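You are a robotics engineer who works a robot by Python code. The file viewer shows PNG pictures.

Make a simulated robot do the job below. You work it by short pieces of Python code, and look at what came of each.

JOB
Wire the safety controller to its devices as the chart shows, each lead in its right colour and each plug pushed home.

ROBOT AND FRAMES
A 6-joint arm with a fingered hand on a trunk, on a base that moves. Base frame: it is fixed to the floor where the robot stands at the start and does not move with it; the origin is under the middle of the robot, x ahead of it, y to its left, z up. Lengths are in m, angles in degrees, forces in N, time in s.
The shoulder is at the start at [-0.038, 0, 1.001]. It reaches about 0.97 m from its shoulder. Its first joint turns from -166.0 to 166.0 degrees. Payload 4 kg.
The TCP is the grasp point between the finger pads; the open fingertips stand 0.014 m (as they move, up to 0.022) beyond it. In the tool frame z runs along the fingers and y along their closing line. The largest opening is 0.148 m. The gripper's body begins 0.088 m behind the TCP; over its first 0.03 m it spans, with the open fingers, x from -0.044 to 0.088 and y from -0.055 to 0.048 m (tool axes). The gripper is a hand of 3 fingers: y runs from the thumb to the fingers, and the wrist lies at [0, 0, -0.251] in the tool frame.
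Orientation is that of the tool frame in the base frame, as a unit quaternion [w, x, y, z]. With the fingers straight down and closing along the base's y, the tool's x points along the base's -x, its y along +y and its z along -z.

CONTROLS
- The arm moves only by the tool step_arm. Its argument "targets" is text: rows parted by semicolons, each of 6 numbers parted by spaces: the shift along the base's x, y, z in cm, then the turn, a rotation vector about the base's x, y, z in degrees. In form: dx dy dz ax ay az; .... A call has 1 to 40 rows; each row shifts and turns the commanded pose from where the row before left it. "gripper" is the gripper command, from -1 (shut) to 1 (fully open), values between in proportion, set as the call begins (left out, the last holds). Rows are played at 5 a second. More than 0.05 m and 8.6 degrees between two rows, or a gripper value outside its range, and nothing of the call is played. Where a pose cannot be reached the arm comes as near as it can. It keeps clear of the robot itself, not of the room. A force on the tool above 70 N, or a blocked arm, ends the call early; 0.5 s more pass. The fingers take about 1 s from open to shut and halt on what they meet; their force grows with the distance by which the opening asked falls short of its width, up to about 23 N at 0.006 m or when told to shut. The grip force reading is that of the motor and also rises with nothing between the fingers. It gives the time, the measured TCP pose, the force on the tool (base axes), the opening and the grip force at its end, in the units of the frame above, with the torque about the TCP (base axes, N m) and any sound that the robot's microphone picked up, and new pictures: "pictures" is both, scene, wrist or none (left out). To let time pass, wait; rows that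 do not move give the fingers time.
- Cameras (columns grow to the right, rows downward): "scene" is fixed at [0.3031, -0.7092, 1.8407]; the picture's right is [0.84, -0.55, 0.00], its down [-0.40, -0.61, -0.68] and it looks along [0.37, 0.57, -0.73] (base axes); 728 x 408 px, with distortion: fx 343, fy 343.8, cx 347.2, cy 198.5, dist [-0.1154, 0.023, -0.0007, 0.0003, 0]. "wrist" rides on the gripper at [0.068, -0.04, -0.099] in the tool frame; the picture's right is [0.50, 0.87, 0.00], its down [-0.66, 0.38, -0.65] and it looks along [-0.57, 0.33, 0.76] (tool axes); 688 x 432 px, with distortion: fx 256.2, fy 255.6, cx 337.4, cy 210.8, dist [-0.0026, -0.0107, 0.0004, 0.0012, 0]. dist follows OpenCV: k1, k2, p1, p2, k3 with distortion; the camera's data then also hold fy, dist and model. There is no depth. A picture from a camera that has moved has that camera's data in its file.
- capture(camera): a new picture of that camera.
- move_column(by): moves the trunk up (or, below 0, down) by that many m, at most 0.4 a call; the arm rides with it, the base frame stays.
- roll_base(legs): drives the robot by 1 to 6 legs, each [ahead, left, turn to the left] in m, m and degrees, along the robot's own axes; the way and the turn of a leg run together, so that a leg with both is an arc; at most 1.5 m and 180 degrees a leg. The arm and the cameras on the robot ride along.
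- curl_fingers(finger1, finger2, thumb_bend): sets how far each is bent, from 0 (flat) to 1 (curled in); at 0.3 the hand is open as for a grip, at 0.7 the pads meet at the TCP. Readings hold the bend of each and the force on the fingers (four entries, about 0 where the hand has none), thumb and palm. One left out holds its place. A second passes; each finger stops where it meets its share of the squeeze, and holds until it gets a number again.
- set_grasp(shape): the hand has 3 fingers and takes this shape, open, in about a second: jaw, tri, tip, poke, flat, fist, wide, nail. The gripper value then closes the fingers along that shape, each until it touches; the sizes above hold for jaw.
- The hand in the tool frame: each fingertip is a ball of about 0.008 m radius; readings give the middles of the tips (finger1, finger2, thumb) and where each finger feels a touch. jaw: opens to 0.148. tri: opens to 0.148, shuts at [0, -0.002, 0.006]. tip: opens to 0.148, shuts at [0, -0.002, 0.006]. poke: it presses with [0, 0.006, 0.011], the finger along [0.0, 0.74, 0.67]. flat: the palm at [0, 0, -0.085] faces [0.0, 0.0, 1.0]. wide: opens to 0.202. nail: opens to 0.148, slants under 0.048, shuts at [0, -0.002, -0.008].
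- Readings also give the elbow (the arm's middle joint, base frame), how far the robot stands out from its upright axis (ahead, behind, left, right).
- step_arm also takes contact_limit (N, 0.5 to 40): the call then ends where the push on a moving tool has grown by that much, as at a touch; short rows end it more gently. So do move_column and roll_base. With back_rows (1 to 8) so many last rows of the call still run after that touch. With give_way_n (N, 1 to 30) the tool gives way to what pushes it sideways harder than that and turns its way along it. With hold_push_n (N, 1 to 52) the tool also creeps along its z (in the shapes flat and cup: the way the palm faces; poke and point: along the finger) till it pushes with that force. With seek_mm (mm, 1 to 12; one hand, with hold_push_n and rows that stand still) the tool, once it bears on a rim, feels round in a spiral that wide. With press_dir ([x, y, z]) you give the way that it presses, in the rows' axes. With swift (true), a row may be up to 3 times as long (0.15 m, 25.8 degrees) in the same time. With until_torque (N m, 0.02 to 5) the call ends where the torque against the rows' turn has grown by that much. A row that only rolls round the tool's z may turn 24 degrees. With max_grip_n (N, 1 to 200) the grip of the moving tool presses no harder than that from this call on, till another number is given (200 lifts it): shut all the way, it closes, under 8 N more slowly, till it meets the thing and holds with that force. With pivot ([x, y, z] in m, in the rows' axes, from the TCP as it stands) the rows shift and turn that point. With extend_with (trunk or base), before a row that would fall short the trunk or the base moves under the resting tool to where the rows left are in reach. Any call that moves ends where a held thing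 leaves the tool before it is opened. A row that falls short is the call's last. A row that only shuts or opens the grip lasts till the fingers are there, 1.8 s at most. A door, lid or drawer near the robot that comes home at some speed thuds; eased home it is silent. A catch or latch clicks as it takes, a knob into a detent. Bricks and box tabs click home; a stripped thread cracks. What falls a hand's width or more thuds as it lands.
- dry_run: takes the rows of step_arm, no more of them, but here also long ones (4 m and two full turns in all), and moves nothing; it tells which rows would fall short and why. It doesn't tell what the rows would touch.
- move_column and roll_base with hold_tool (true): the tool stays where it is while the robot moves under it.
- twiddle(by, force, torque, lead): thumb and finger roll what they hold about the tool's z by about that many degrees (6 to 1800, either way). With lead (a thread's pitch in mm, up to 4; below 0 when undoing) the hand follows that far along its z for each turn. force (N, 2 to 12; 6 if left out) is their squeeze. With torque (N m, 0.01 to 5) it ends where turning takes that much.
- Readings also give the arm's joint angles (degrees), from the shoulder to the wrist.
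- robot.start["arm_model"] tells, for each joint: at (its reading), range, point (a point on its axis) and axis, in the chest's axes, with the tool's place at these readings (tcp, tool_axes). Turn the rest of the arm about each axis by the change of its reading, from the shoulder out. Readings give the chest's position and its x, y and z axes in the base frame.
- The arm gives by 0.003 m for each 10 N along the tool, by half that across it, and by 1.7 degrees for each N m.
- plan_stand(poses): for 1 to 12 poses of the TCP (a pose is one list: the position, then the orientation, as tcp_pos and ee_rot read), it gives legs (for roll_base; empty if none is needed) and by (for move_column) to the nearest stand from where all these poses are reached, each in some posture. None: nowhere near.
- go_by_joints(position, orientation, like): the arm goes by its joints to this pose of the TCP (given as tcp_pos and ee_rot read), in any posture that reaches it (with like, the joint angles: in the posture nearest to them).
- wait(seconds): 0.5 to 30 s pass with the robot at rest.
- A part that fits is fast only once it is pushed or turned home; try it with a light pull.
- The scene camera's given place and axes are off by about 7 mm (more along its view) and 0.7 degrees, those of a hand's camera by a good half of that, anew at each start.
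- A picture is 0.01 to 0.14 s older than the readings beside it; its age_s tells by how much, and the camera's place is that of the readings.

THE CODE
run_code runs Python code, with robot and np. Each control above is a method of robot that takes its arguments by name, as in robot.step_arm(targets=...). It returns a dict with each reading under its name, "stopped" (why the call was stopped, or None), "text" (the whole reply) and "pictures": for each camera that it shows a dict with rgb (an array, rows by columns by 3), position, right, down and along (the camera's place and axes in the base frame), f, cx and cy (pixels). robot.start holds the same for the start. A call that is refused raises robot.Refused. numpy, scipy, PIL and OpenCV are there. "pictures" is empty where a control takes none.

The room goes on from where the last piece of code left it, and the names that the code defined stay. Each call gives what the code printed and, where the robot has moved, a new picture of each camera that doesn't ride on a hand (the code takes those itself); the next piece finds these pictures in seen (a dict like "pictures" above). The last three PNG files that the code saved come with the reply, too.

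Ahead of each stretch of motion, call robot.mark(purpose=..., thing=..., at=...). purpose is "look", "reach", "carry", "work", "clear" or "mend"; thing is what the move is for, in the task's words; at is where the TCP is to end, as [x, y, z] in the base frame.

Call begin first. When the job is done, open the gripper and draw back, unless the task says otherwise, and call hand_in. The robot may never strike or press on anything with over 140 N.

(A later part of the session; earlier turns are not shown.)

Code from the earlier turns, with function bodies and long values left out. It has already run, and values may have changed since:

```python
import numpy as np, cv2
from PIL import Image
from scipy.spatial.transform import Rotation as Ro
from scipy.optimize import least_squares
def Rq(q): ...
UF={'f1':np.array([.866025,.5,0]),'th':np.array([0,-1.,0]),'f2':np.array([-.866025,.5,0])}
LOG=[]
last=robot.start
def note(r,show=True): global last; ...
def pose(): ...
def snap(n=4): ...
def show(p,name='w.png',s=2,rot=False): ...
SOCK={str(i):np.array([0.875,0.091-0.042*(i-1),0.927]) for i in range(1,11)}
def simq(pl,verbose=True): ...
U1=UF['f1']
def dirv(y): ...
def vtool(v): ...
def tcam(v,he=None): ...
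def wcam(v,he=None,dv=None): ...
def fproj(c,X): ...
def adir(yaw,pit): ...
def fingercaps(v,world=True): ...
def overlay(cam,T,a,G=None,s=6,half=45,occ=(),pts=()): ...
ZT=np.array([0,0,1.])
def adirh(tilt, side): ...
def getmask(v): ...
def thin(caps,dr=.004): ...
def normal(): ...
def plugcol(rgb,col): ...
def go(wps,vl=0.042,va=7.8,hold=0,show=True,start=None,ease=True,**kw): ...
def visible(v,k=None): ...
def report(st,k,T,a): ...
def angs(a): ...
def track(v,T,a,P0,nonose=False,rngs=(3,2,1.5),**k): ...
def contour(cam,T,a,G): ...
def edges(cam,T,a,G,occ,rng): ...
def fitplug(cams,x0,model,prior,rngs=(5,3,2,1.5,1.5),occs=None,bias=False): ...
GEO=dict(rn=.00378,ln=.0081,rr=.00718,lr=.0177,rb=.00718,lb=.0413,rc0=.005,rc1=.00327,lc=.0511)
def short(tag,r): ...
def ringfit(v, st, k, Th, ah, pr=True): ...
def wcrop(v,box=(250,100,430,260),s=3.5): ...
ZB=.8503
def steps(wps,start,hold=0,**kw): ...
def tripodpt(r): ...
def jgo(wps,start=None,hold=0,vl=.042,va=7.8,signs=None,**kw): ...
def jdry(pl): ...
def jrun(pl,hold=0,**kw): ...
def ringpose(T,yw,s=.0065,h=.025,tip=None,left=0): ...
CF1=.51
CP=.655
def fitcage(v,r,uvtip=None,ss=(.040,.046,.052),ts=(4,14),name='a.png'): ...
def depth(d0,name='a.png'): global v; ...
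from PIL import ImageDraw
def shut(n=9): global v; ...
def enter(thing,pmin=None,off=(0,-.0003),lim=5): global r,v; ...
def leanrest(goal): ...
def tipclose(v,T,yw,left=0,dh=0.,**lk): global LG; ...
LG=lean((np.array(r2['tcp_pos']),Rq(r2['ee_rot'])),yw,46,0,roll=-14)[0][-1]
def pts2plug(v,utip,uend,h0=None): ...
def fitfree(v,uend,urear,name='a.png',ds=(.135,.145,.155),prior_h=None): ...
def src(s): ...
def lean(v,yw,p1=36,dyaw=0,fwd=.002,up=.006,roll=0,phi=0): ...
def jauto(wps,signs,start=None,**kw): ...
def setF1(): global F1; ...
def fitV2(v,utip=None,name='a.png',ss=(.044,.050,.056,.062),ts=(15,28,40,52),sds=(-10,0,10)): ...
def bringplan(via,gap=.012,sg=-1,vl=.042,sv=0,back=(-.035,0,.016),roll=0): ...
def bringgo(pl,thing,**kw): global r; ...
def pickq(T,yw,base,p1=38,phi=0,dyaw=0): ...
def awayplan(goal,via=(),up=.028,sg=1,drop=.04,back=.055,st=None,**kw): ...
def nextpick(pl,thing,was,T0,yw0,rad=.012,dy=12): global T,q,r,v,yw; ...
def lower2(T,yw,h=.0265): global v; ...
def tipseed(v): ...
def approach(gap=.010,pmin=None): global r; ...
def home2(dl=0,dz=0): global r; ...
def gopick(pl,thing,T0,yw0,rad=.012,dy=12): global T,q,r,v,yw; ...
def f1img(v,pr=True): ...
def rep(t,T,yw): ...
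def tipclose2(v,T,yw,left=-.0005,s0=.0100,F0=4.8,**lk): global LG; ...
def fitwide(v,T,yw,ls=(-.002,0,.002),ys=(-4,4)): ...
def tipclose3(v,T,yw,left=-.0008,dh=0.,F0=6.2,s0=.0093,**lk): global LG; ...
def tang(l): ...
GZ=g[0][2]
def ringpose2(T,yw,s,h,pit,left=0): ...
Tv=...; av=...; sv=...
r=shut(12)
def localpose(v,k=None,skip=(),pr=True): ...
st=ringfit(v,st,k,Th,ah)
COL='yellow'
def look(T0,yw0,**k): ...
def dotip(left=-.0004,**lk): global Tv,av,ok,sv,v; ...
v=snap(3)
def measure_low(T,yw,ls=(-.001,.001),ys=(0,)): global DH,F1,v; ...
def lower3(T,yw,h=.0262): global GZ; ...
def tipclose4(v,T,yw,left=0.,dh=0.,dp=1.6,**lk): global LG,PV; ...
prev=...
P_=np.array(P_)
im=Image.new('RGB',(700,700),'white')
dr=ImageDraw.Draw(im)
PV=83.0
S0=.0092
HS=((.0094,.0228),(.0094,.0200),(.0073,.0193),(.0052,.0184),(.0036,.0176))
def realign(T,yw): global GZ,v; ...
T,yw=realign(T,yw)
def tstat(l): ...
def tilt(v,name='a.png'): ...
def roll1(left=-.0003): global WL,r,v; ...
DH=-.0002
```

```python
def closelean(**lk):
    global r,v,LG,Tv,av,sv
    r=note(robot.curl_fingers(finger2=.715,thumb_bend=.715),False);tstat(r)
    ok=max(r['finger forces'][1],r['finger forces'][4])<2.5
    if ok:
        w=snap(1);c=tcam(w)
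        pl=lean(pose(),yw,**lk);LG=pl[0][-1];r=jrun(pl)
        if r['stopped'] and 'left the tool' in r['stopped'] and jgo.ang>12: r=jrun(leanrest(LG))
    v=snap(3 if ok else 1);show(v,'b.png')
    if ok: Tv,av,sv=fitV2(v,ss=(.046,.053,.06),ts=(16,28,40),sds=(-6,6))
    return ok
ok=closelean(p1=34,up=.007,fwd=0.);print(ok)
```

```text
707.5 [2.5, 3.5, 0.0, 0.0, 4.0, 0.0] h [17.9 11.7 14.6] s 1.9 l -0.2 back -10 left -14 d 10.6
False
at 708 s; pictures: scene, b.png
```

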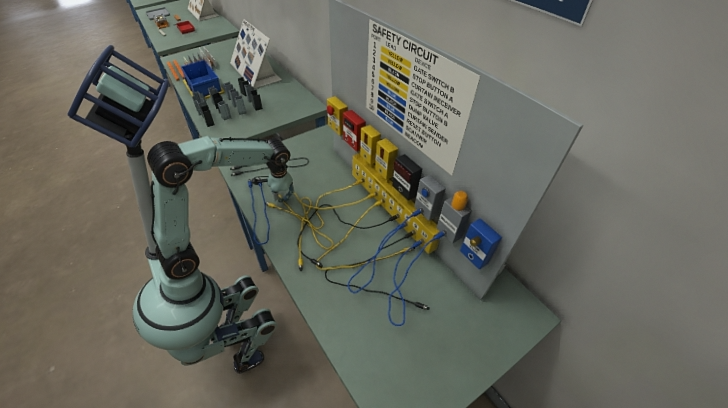

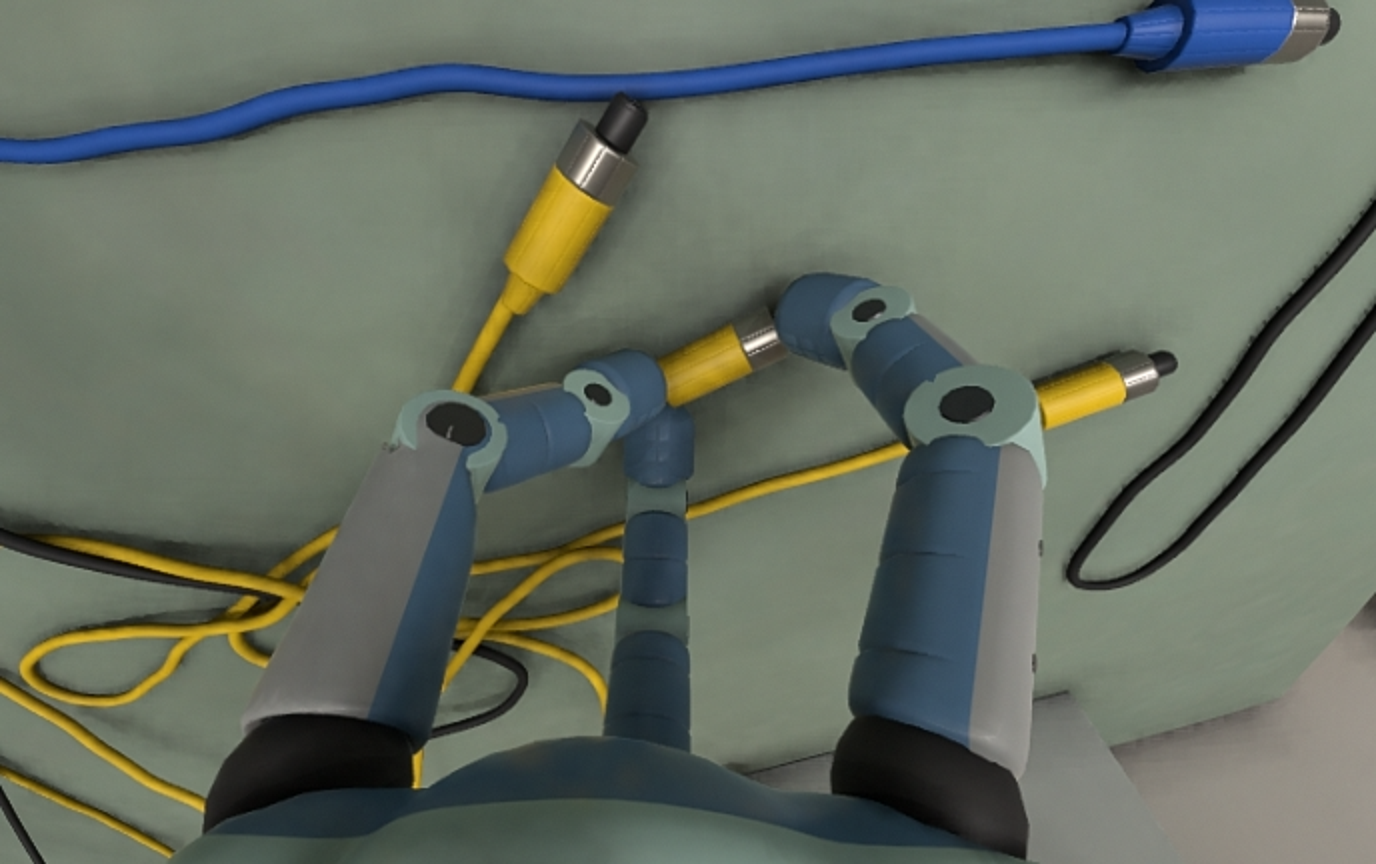

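```python
T,yw=realign(T,yw);print(last['fingertips'])
```

```text
[0.51, 0.65, 0.65] [[0.0376, 0.0203, 0.0044], [-0.0135, 0.009, 0.0063], [0.0, -0.0175, 0.0054]]
plug tip [0.6009 0.2529] yaw 95.7 47 46 sc [45, 44, 43, 43, 41, 39]
plug tip [0.601  0.2529] yaw 95.7 47 46 sc [45, 44, 44, 38, 36]
plug tip [0.6    0.2522] yaw 95.9 59 55 sc [49, 49, 48, 48, 48, 48]
plug tip [0.6    0.2523] yaw 95.9 59 56 sc [49, 48, 48, 45, 33]
f1 s 11.4 left -0.0 up 19.7
f2 s 62.2 left -14.6 up 13.6
th s 62.3 left 15.3 up 13.2
tip [0.5994 0.2522 0.8594] yaw 95.7 pitch 0.0 59 55 bias [0.01]
f1 from picture r 44.7 left 1.5 (reading 42.5 0.2) score 5.3
z offset 0.5 fitz 1.2 -> dh 0.1 F1 43.0
[[0.0369, 0.0211, 0.0059], [-0.0148, 0.0086, 0.0057], [-0.0002, -0.0175, 0.0063]]
at 714 s; pictures: scene, a.png, b.png
```

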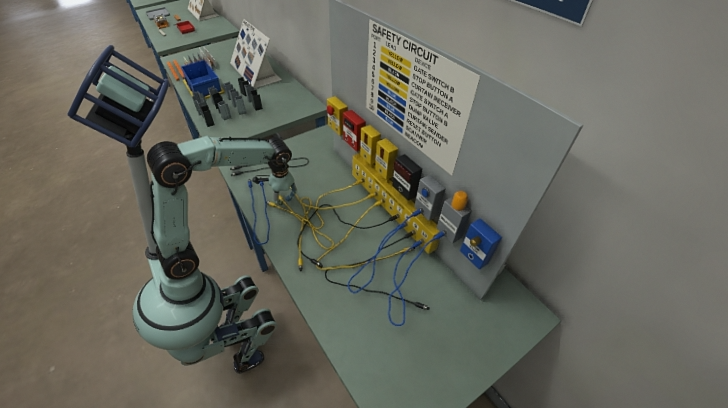

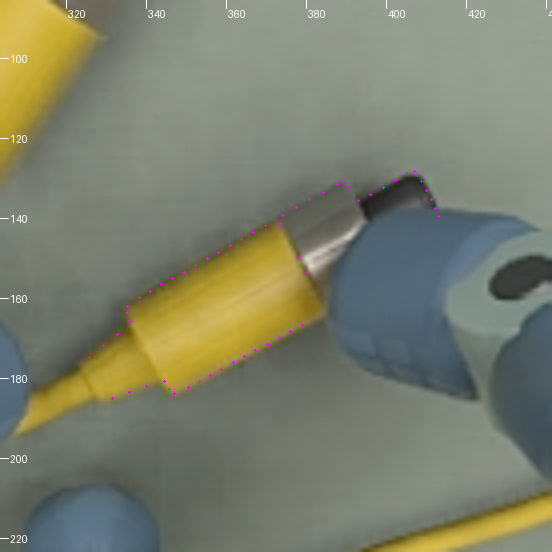

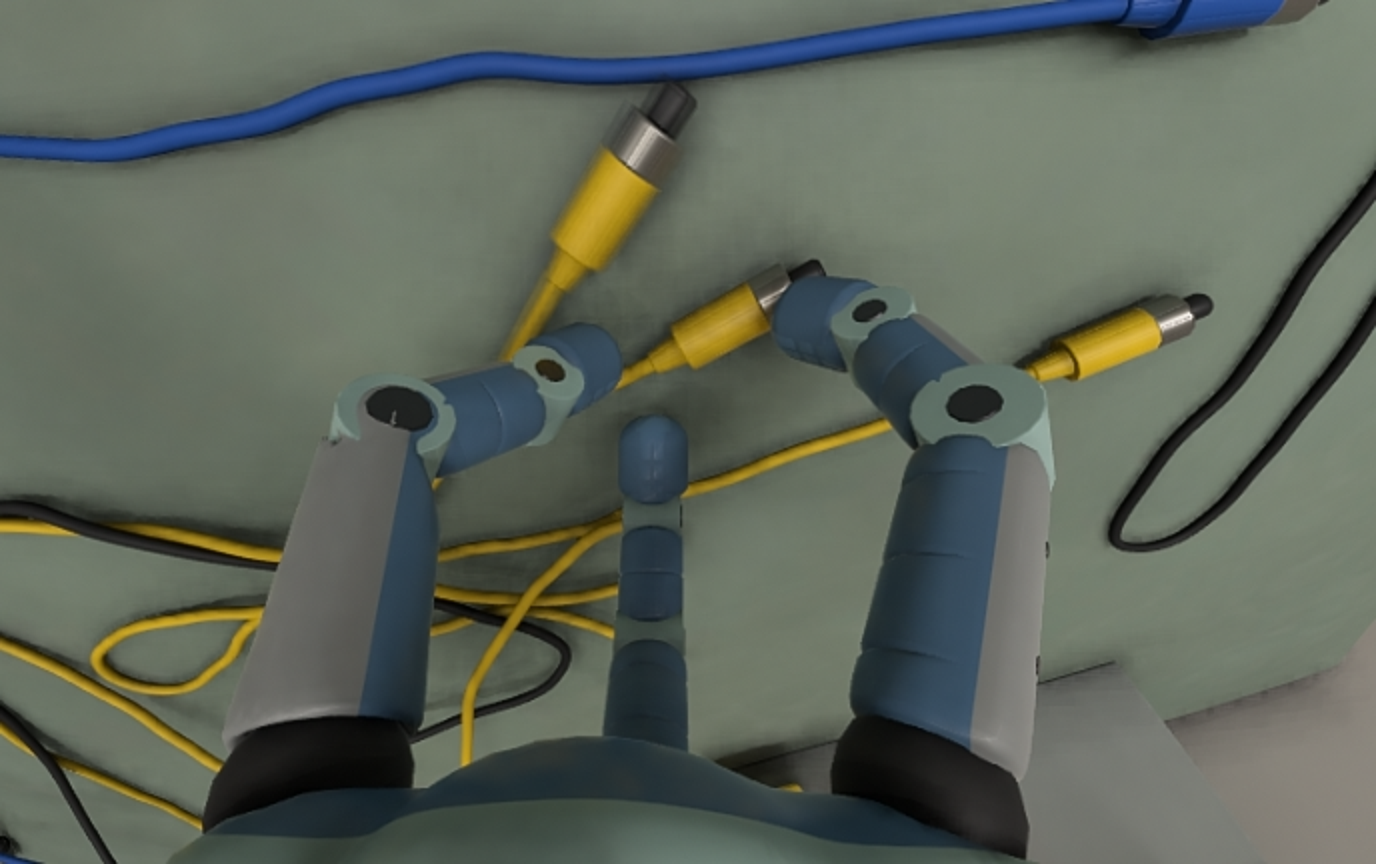

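```python
HS=((.0093,.0228),(.0093,.0198),(.0072,.0190),(.0052,.0180),(.0036,.0170))
def dotip(left=.0002,**lk):
    global r,v,LG,Tv,av,sv,ok
    W=[ringpose2(T,yw,s,h+DH,PV,left) for s,h in HS]
    if np.linalg.norm((W[0][0]-vtool(v)[0])[:2])>.0012: W=[ringpose2(T,yw,HS[0][0],.0258+DH,PV,left)]+W
    pl=(W+lean(W[-1],yw,**lk)[0],vtool(v));simq(pl)
    if not jdry(pl): return
    robot.mark(purpose='reach',thing='%s lead'%COL,at=list(map(float,pl[0][-1][0])))
    L=[steps(W,vtool(v),hold=0)];a=tang(L[-1])
    if a is not None and a[0]<13 and L[-1]['finger forces'][0]>2.5:
        L.append(steps([ringpose2(T,yw,HS[-1][0]-.002,HS[-1][1]+DH-.0006,PV,left)],W[-1],hold=0));a=tang(L[-1])
    ok=a is not None and a[0]>=10
    if ok:
        r=note(robot.curl_fingers(finger2=.715,thumb_bend=.715),False);L.append(r);ok=max(r['finger forces'][1],r['finger forces'][4])<2.5
    if ok:
        pl=lean(pose(),yw,**lk);LG=pl[0][-1];r=jrun(pl)
        if r['stopped'] and 'left the tool' in r['stopped'] and jgo.ang>12: r=jrun(leanrest(LG))
    v=snap(3 if ok else 1);show(v,'b.png')
    for l in L: tstat(l)
    print(ok)
    if ok: Tv,av,sv=fitV2(v,ss=(.046,.053,.06),ts=(16,28,40),sds=(-6,6))
F1=U1*.0433+ZT*.006
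dotip(left=.0003,p1=34,up=.007,fwd=0.)
```

```text
n 14 q end [ 21.  12. 106.  52.  88. -79.] min [ -4.  -3. 106.   7.  63. -79.] max [ 21.  12. 106.  52.  88. -35.] maxstep [5. 3. 1. 9. 5. 8.] err 0.000
dry: every row is in reach
moved | t 719.2 None err mm 2.4 deg 0.5 q [20.7, 11.5, 0.0, 105.3, 51.7, 87.8, -78.4] F [1.1, -0.4, 0.0] ff [0.1, 0.0, 0.0, 0.0, 0.0, 0.0] []
715.7 [4.5, 0.1, 0.1, 0.0, 0.1, 0.1] h [19.  13.2 12.3] s 2.9 l 2.2 back 20 left -9 d 5.4
717.1 [5.8, 0.0, 0.1, 0.0, 0.1, 0.1] h [17.4 14.  13.2] s 2.1 l 2.2 back 15 left -28 d 5.0
True
in V: s 53.1 left 0.7 above 10.2 tilt 36.6 side 3.8 low 22.6 world pitch 2 sc [80, 52, 52, 46, 45]
at 720 s; pictures: scene, b.png, a.png
```

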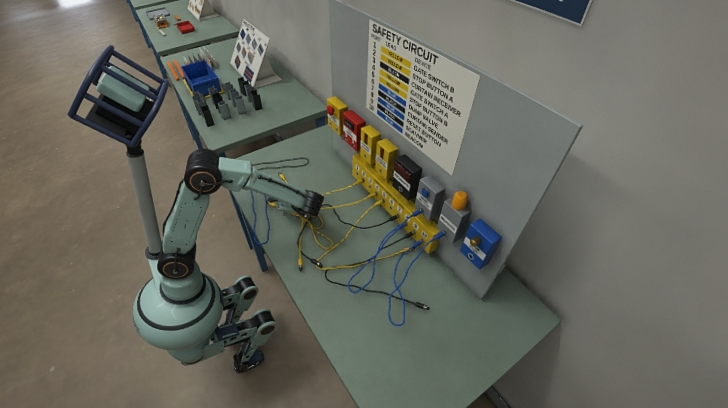

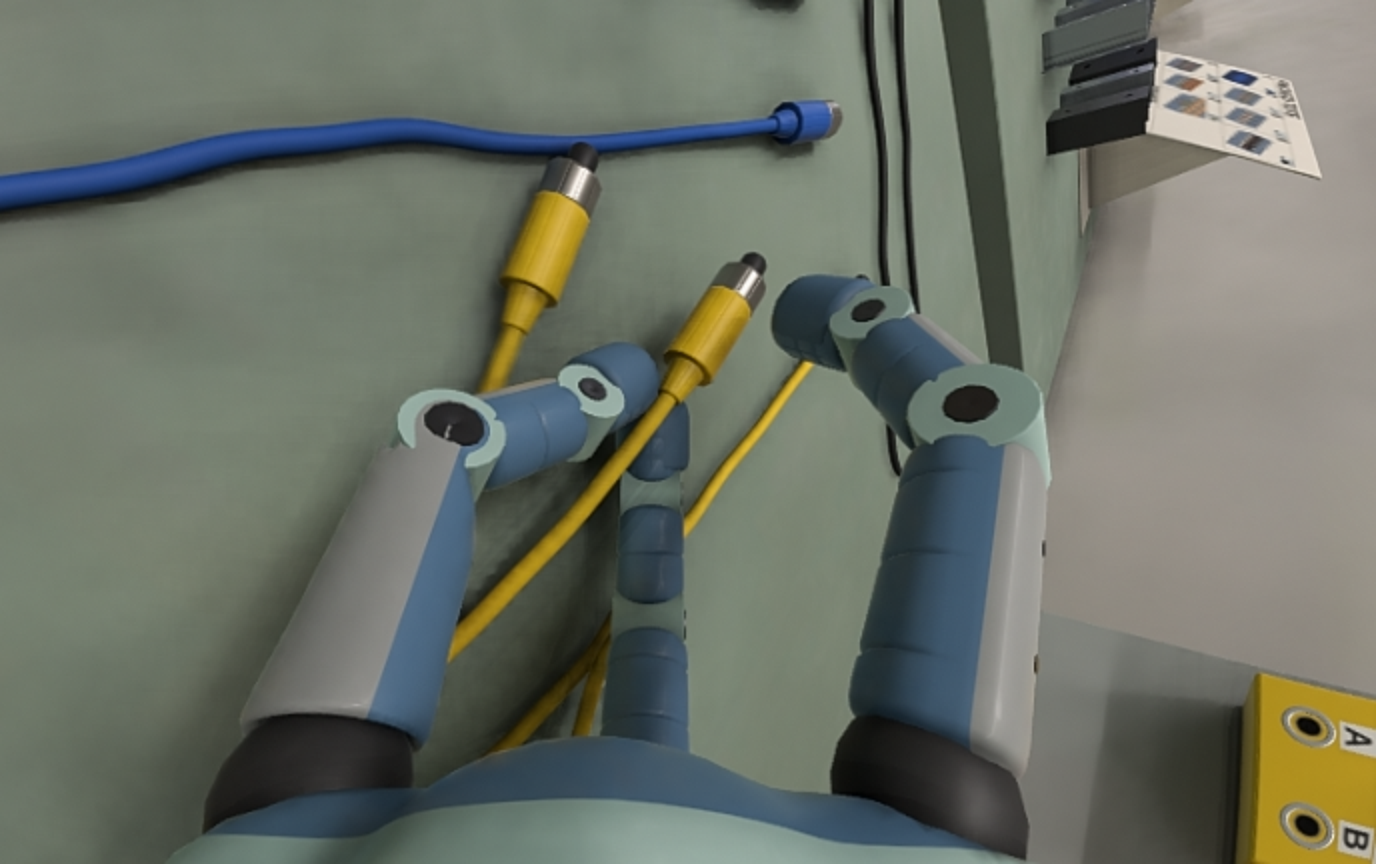

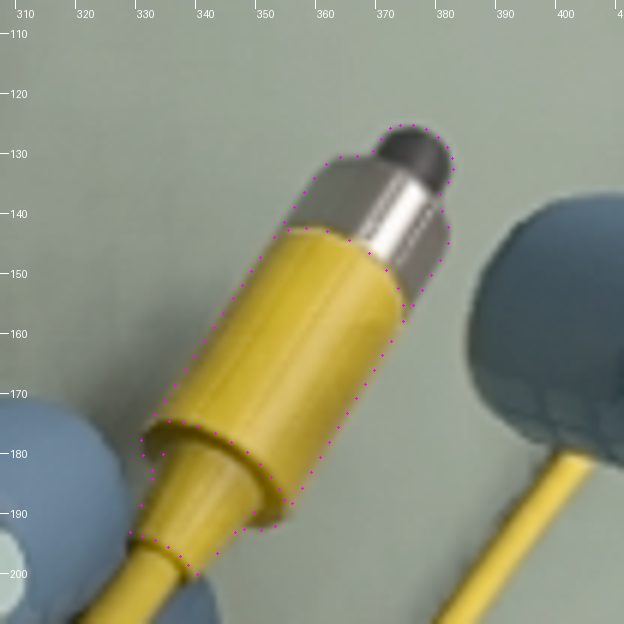

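```python
r=shut(12);Th,ah=fitcage(v,r);print(Th,angs(ah))
k='1';p,R=vtool(v)
pl=bringplan([list(p+[0.004,-.002,.04]),[.67,.19,.965],[.75,.15,.965]],gap=.016,vl=.034,back=(-.035,0,.022))
if pl: print('nose',[np.round(x[0]+x[1]@Th,3).tolist() for x in pl[0]])
```

```text
724.7 [5.5, 0.0, 0.1, 0.0, 0.0, 0.0] [[0.0147, 0.009, 0.0039], [-0.0024, 0.0055, 0.008], [-0.0004, -0.0008, 0.0072]] [-0.5, 0.2, -0.1] 12.5
cage: tip [0.0197 0.0064 0.0538] tilt 13.4 side 5.5 s 48.9 off l -1.3 h -1.0 sc [(46, 49), (45, 49), (30, 50), (29, 49), (28, 50)]
[0.01970179 0.00641701 0.05382603] (np.float64(13.353271816319776), np.float64(5.502836844270444))
6.9 7.0 would fall short: row 15 (row 15: the arm can't take that pose from this posture; short by 0.008 m and 3.0 deg
rows 21 q end [  0.   8. 121.  10. -40.  53.] J4 [51, 49, 47, 45, 42, 40, 37, 34, 32, 29, 26, 23, 21, 21, 21, 21, 19, 16, 13, 10, 10] J5 [85, 81, 76, 70, 65, 58, 52, 46, 39, 32, 26, 19, 12, 5, -3, -11, -19, -27, -35, -41, -40] J6 range -76.0 53.0 pitch [37, 43, 48, 52, 55, 57, 57, 55, 53, 50, 47, 43, 39, 35, 31, 28, 24, 21, 16, 13, 13]
max x [0.672, 0.666, 0.664, 0.663, 0.666, 0.671, 0.675, 0.68, 0.686, 0.7, 0.715, 0.73, 0.745, 0.76, 0.772, 0.782, 0.791, 0.802, 0.816, 0.833, 0.847] 
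lowest mm [15, 26, 37, 47, 57, 66, 75, 85, 93, 97, 98, 95, 92, 89, 82, 71, 58, 46, 36, 29, 28]
nose [[0.598, 0.255, 0.864], [0.603, 0.253, 0.87], [0.608, 0.25, 0.877], [0.617, 0.247, 0.884], [0.63, 0.243, 0.891], [0.647, 0.238, 0.898], [0.664, 0.233, 0.906], [0.681, 0.228, 0.916], [0.699, 0.223, 0.926], [0.717, 0.214, 0.932], [0.736, 0.204, 0.935], [0.754, 0.193, 0.938], [0.772, 0.182, 0.942], [0.789, 0.172, 0.946], [0.804, 0.159, 0.946], [0.816, 0.145, 0.941], [0.827, 0.131, 0.933], [0.839, 0.122, 0.926], [0.854, 0.119, 0.921], [0.871, 0.118, 0.917], [0.886, 0.118, 0.916]]
at 728 s; pictures: scene, b.png, a.png
```

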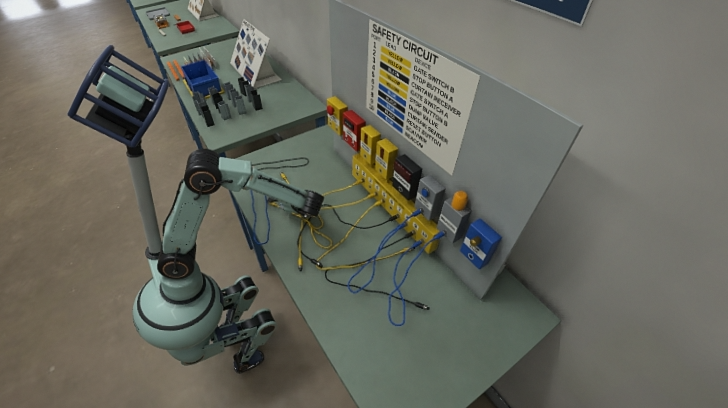

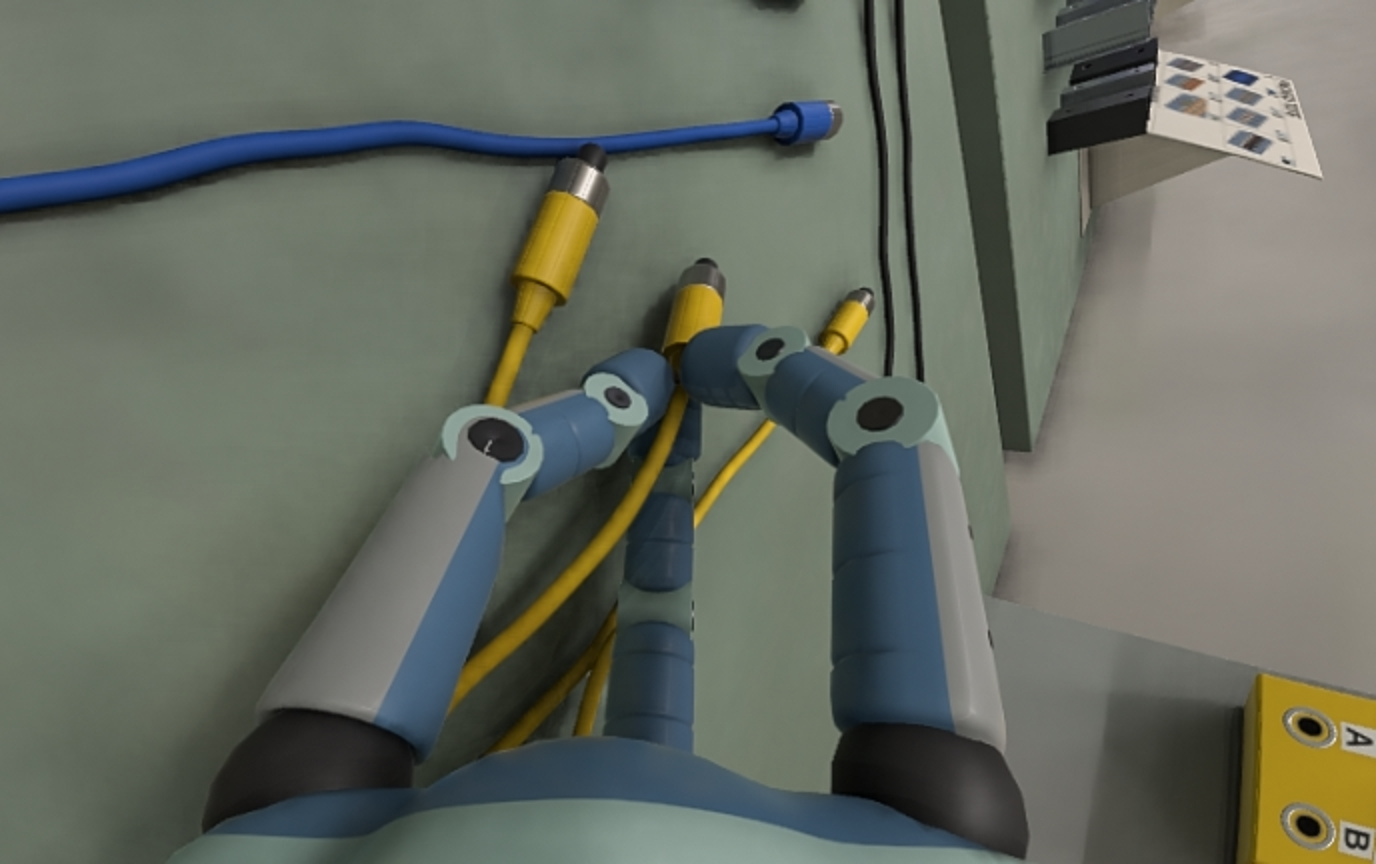

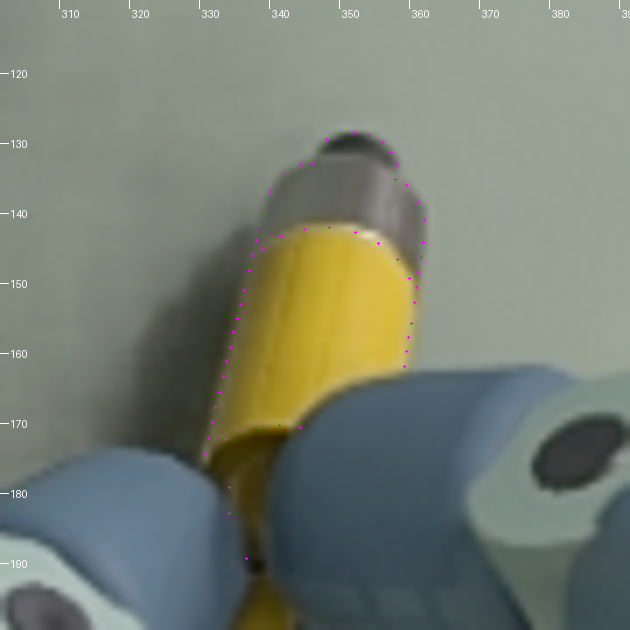

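```python
def sight(r,name='a.png',**kw):
    global v,Th,ah,st
    import io,contextlib
    v=snap(3);show(v,'b.png');best=None;T_,a_=Th,ah
    for dt,ds in((0,0),(-6,0),(-12,0),(5,0)):
        t,s=angs(a_);a1=adirh(np.radians(t+dt),np.radians(s+ds));P0=tripodpt(r);T1=T_ if dt==0 else P0+a1*max((T_-P0)@a_,.047)+(T_-P0-a_*((T_-P0)@a_))*.5
        b=io.StringIO()
        try:
            with contextlib.redirect_stdout(b): o=track(v,T1,a1,P0,ps=(.0012,.0012),as_=.3,rngs=(5,3.5,2,1.5),**kw)
        except Exception as e: continue
        txt=b.getvalue();sc=float(txt.split(' sc ')[1].split()[0])
        if best is None or sc>best[0]+1.5: best=(sc,o,txt)
        if sc>42: break
    Th,ah,im=best[1];print(best[2],end='')
    st=localpose(v,k);st=ringfit(v,st,k,Th,ah);e=report(st,k,Th,ah);im.save(name);return e
e=bringgo(pl,'yellow lead to port 1');print(last['fingertips'])
```

```text
moved | t 731.9 None err mm 106.8 deg 34.8 q [-0.1, -12.1, 0.0, 121.3, 36.4, 0.6, -2.8] F [-0.5, 1.3, -0.3] ff [7.3, 0.0, 0.1, 0.0, 0.1, 0.0] ["out of reach, approached as far as the arm can: row 15 (row 15: the arm can't take that pose from this posture; short by 0.007 m and 3.0 degrees)"]
tip tool [0.0209 0.0025 0.0551] uv [348.  128.2] tilt 12.1 side 10.8 s 0.0510 pinch-axis l 0.1 h -0.8 sc 47.7 57 bias [0.03]
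holes ['1', 'gateA', 'gateB'] shift [-0.7  0.2 -1.8] [0.04 0.03 0.  ] maxres 1.8
ring shift mm [-0.02  0.05  0.19] pts [48, 48] score 183
nose rel. hole: in -107.1 left 48.1 up 27.3 mm; axis left 16.1 up -25.4 deg
[[0.0149, 0.008, 0.0028], [-0.0024, 0.0055, 0.008], [-0.0004, -0.0008, 0.0072]]
at 732 s; pictures: scene, b.png, a.png
```

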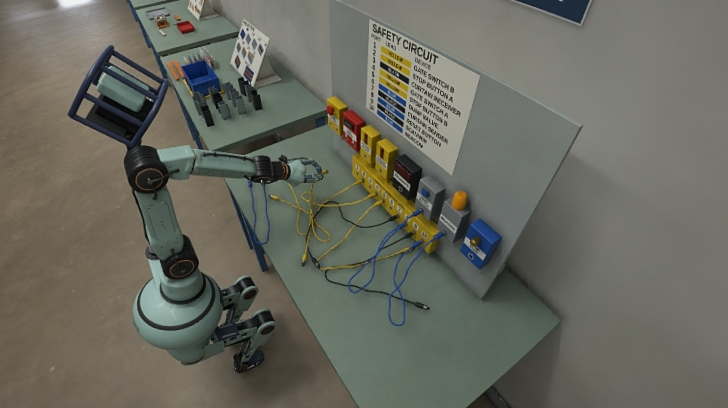

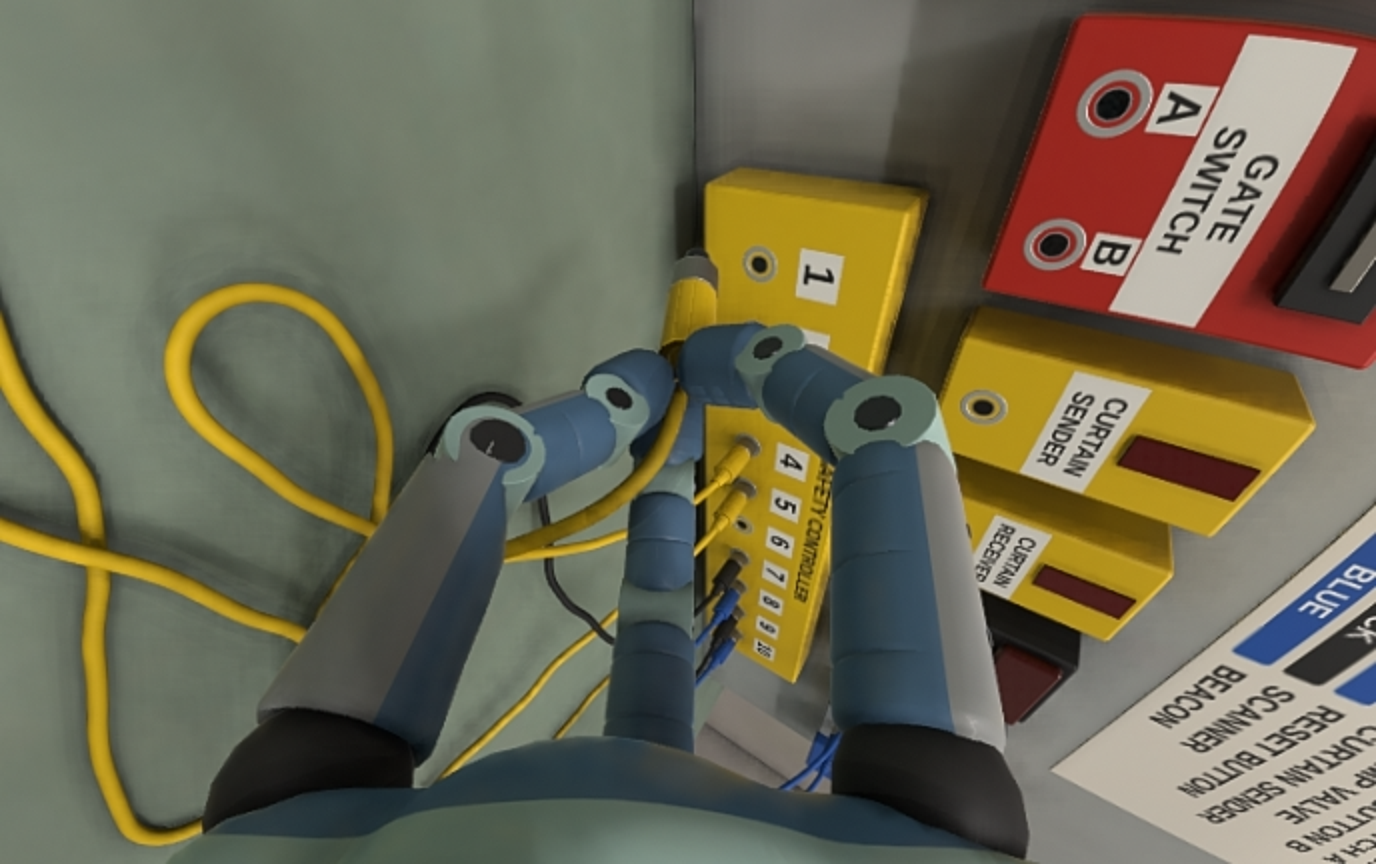

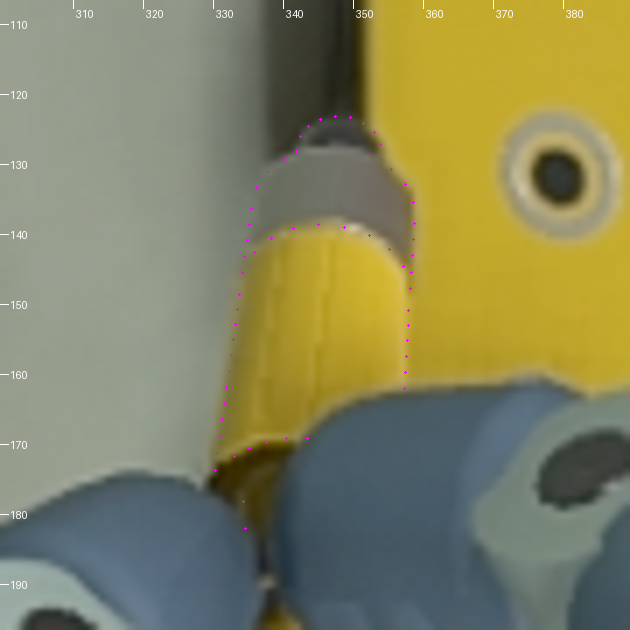

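```python
pl=bringplan([],gap=.014,vl=.03,back=(-.03,.008,.016))
if pl: e=bringgo(pl,'yellow lead to port 1');print(last['fingertips'])
```

```text
rows 7 q end [ -4.   9. 121.  23. -44.  43.] J4 [44, 42, 36, 31, 26, 22, 23] J5 [-4, -13, -22, -31, -40, -45, -44] J6 range -8.0 44.0 pitch [31, 28, 24, 20, 15, 11, 11]
max x [0.77, 0.781, 0.792, 0.804, 0.817, 0.834, 0.847] 
lowest mm [80, 66, 52, 40, 32, 26, 26]
moved | t 735.4 None err mm 2.7 deg 0.4 q [-3.4, 9.2, 0.0, 120.8, 21.9, -44.2, 43.9] F [0.7, -0.4, 0.4] ff [7.5, 0.0, 0.0, 0.0, 0.0, 0.0] []
tip tool [0.0203 0.0011 0.0536] uv [345.7 128.9] tilt 10.8 side 10.3 s 0.0497 pinch-axis l -1.4 h -0.9 sc 47.5 58 bias [0.04]
holes ['1', 'sender', 'receiver'] shift [-1.6 -0.8  0.5] [ 0.12 -0.11 -0.06] maxres 2.5
ring shift mm [0.02 0.03 0.04] pts [48, 43] score 249
nose rel. hole: in -16.2 left 1.5 up -2.0 mm; axis left -0.2 up -1.1 deg
[[0.0149, 0.008, 0.0028], [-0.0024, 0.0055, 0.008], [0.0004, -0.0008, 0.0059]]
at 736 s; pictures: scene, b.png, a.png
```

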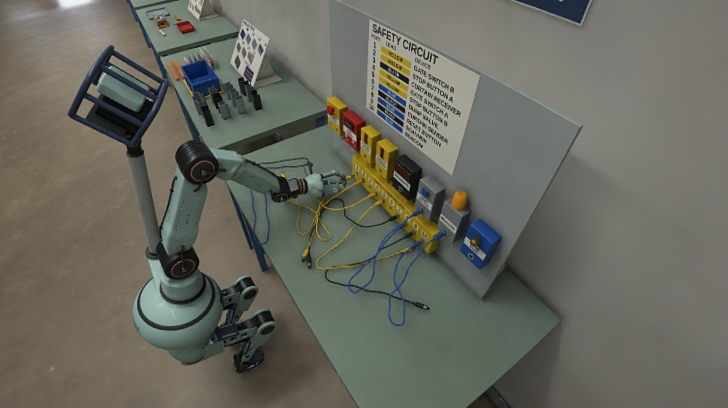

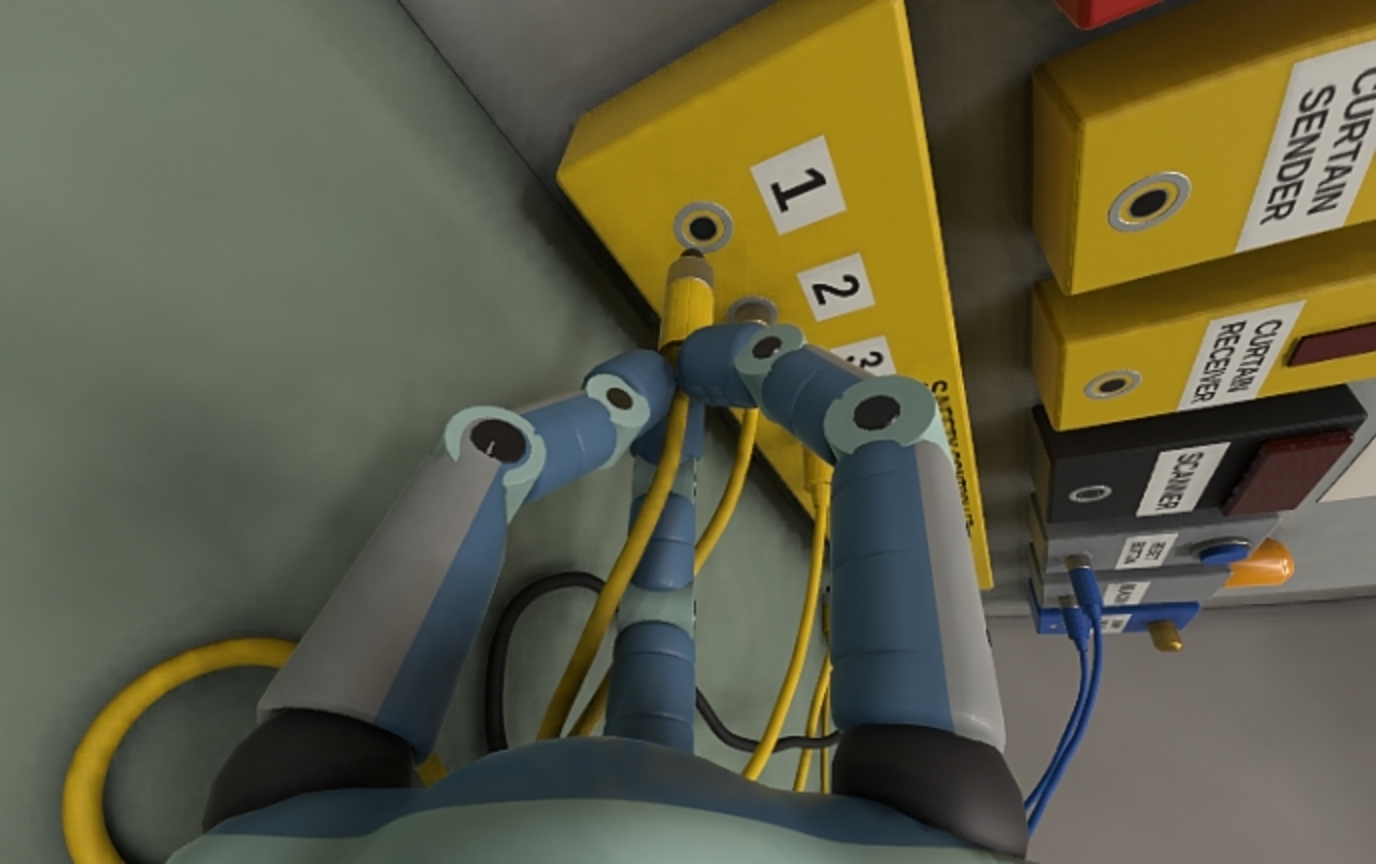

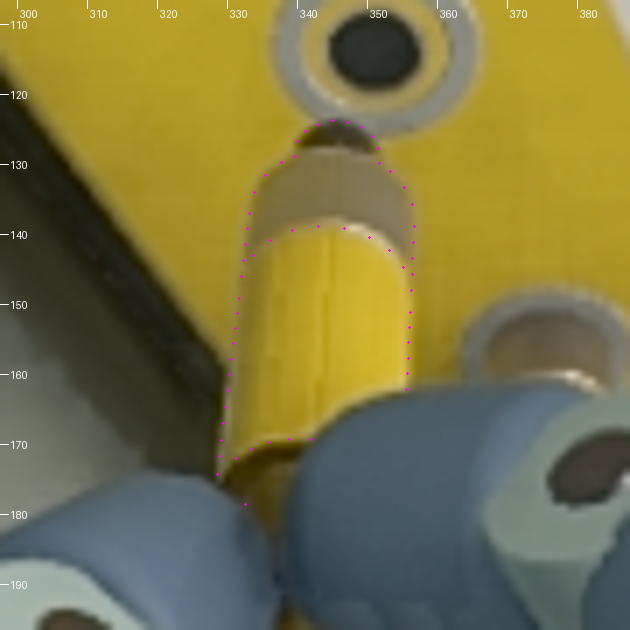

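```python
x_=enter('yellow plug into port 1',pmin=8.,off=(0,-.0002),lim=6)
```

```text
push 1 | t 738.4 stop True F [-1.0, -0.2, 0.1] ff [9.4, 0.0, 0.0, 0.1, 0.0, 0.0] []
holes ['sender', 'receiver'] shift [-0.9 -2.2 -0.6] [ 0.04 -0.01  0.  ] maxres 2.2
nose rel. hole: in -2.1 left -0.4 up -0.5 mm; axis left -0.2 up -0.1 deg
in socket: depth -0.3 left 0.1 up 0.1 mm, axis left 2.3 up 1.1, sc 38.0 n 46
   f1 s 52.4 left 2.6 up 8.8  to face 53.0
   f2 s 52.2 left -4.7 up -7.9  to face 52.1
   th s 52.8 left 2.5 up -8.4  to face 53.0
at 739 s; pictures: scene, a.png
```

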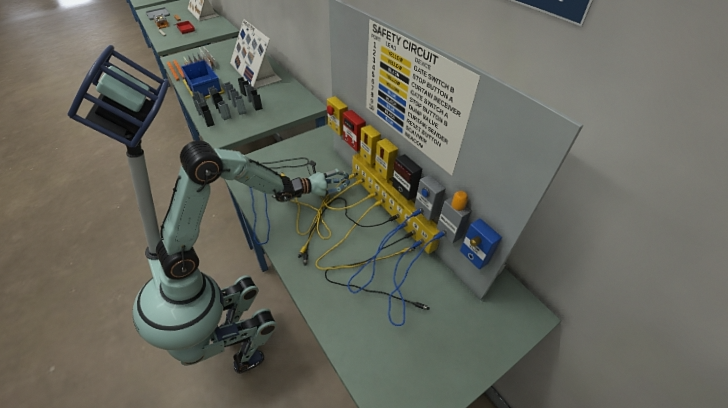

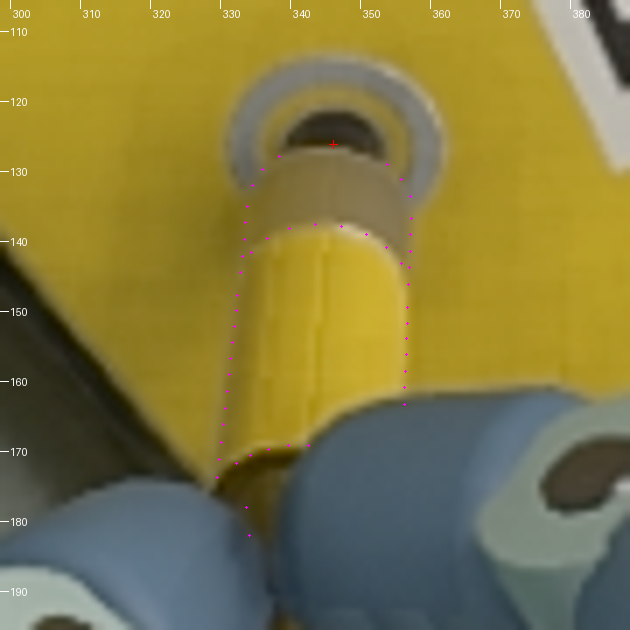

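```python
def refit():
    global Th,ah,st
    Th,ah,im=track(v,Th,ah,tripodpt(r),ps=(.0012,.0012),as_=.3,rngs=(3,2,1.5),nonose=True);st=localpose(v,k,skip=(k,));report(st,k,Th,ah);st=ringfit(v,st,k,Th,ah);e=report(st,k,Th,ah);im.save('a.png')
    u=fproj(tcam(v),Th)[0].astype(int);wcrop(v,(u[0]-30,u[1]-25,u[0]+30,u[1]+25),14).save('b.png');return e
e=refit();print([l for l in r['text'].split('\n') if 'stop' in l],r['stopped'])
```

```text
tip tool [0.0217 0.0008 0.0546] uv [346.4 126.3] tilt 12.2 side 12.7 s 0.0511 pinch-axis l 0.0 h -0.5 sc 37.7 45 bias [-0.04]
holes ['sender', 'receiver'] shift [-0.9 -2.2 -0.6] [ 0.04 -0.01  0.  ] maxres 2.2
nose rel. hole: in -0.7 left 0.3 up 0.4 mm; axis left 2.2 up 1.2 deg
ring shift mm [-0.64 -0.19 -0.  ] pts [22, 33] score 125
nose rel. hole: in -0.7 left 0.9 up 0.5 mm; axis left 2.2 up 1.2 deg
["stopped in row 8: the force on the tool changed by as much as was asked; the commanded pose now lies on the row's line, as far along as the tool got"] stopped in row 8: the force on the tool changed by as much as was asked; the commanded pose now lies on the row's line, as far along as the tool got
at 739 s; pictures: a.png, b.png
```

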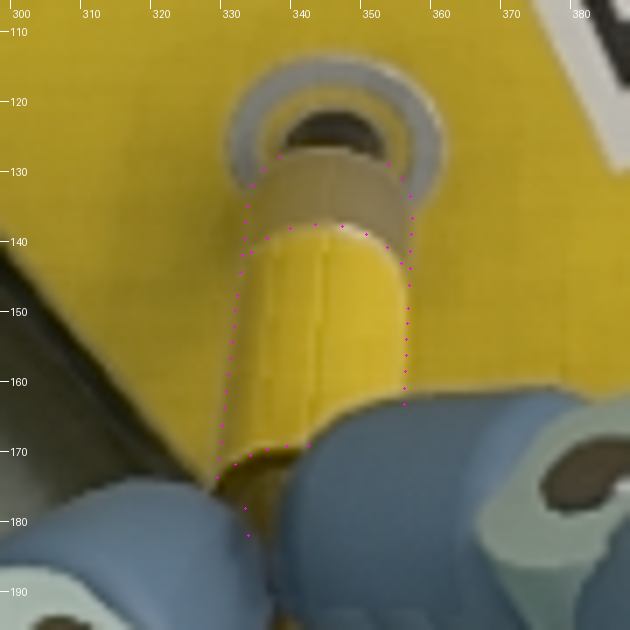

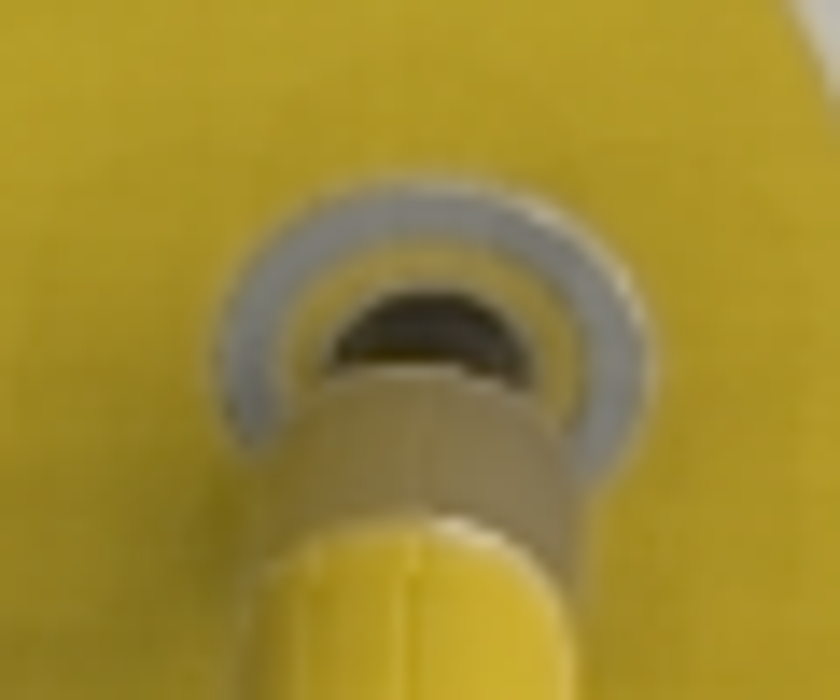

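```python
def reenter(dl,dz,lim=7):
    global r
    n=normal();l=np.cross([0,0,1.],n);L=[-n*.0016+l*dl*.5+[0,0,dz*.5],l*dl*.5+[0,0,dz*.5]]+[n*.0027]*4
    r=note(robot.step_arm(targets=';'.join('%.4f %.4f %.4f 0 0 0'%tuple(x*100) for x in L),contact_limit=lim),False);short('push 1b',r);return depth(.003)
x_=reenter(-.0011,-.0005)
```

```text
push 1b | t 740.3 stop True F [-0.5, 0.0, 1.7] ff [10.0, 0.0, 0.0, 0.0, 0.1, 0.0] []
holes ['gateA', 'receiver'] shift [-4.2  4.4 -3.2] [-0.13 -0.02 -0.1 ] maxres 4.4
nose rel. hole: in 0.3 left 4.6 up -2.5 mm; axis left 2.2 up 1.2 deg
in socket: depth 8.5 left 1.0 up -1.7 mm, axis left 9.5 up 14.1, sc 25.9 n 49
   f1 s 55.9 left 11.5 up 18.2  to face 51.9
   f2 s 60.3 left 4.9 up 2.6  to face 51.1
   th s 60.2 left 12.0 up 2.0  to face 52.0
at 740 s; pictures: scene, a.png
```

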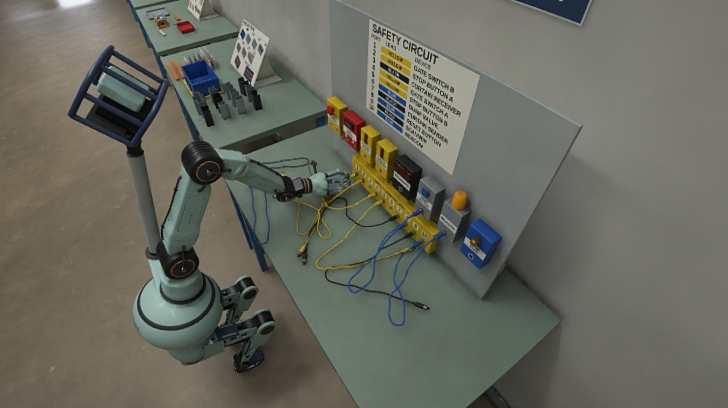

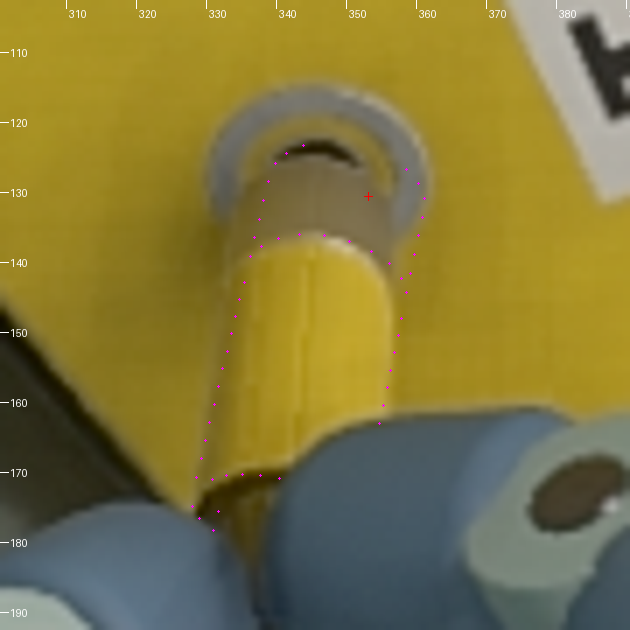

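```python
def localpose(v,k=None,skip=(),pr=True):
    ob=[o for o in visible(v) if o[0] not in skip];pp,RR=vtool(v);c0=wcam(v)
    ob=[o for o in ob if np.linalg.norm(fproj(c0,SOCK[o[0]])[0]-o[1])*((SOCK[o[0]]-c0['position'])@c0['along'])/256<.0048 or o[0]==k]
    while True:
        if not ob: print('no holes');return pp,RR
        def f(x):
            c=wcam(v,dv=x);return np.r_[np.concatenate([(fproj(c,SOCK[kk])[0]-u)/(.15 if kk==k else .4) for kk,u in ob]),x[:3]/.001,x[3:]/.0015]
        s=least_squares(f,np.zeros(6),x_scale=1e-3,loss='soft_l1',f_scale=2);x=s.x;e=np.linalg.norm(s.fun[:-6].reshape(-1,2),axis=1)
        if e.max()>5.5 and len(ob)>2 and ob[e.argmax()][0]!=k: ob.pop(e.argmax());continue
        break
    if pr: print('holes',[o[0] for o in ob],'shift',(x[:3]*1e3).round(1),np.degrees(x[3:]).round(2),'maxres %.1f'%np.abs(s.fun).max())
    return pp+x[:3],Ro.from_rotvec(x[3:]).as_matrix()@RR
x_=depth(.003);show(v,'b.png')
```

```text
holes ['sender', 'receiver'] shift [-1.4 -2.  -0.7] [ 0.04 -0.02 -0.01] maxres 2.0
nose rel. hole: in 3.2 left -1.7 up 0.0 mm; axis left 2.2 up 1.2 deg
in socket: depth 3.8 left -0.5 up 0.3 mm, axis left 4.6 up 2.0, sc 38.1 n 50
   f1 s 52.5 left 2.8 up 9.0  to face 49.0
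   f2 s 52.8 left -4.4 up -7.7  to face 48.2
   th s 53.2 left 2.8 up -8.3  to face 49.1
at 740 s; pictures: a.png, b.png
```

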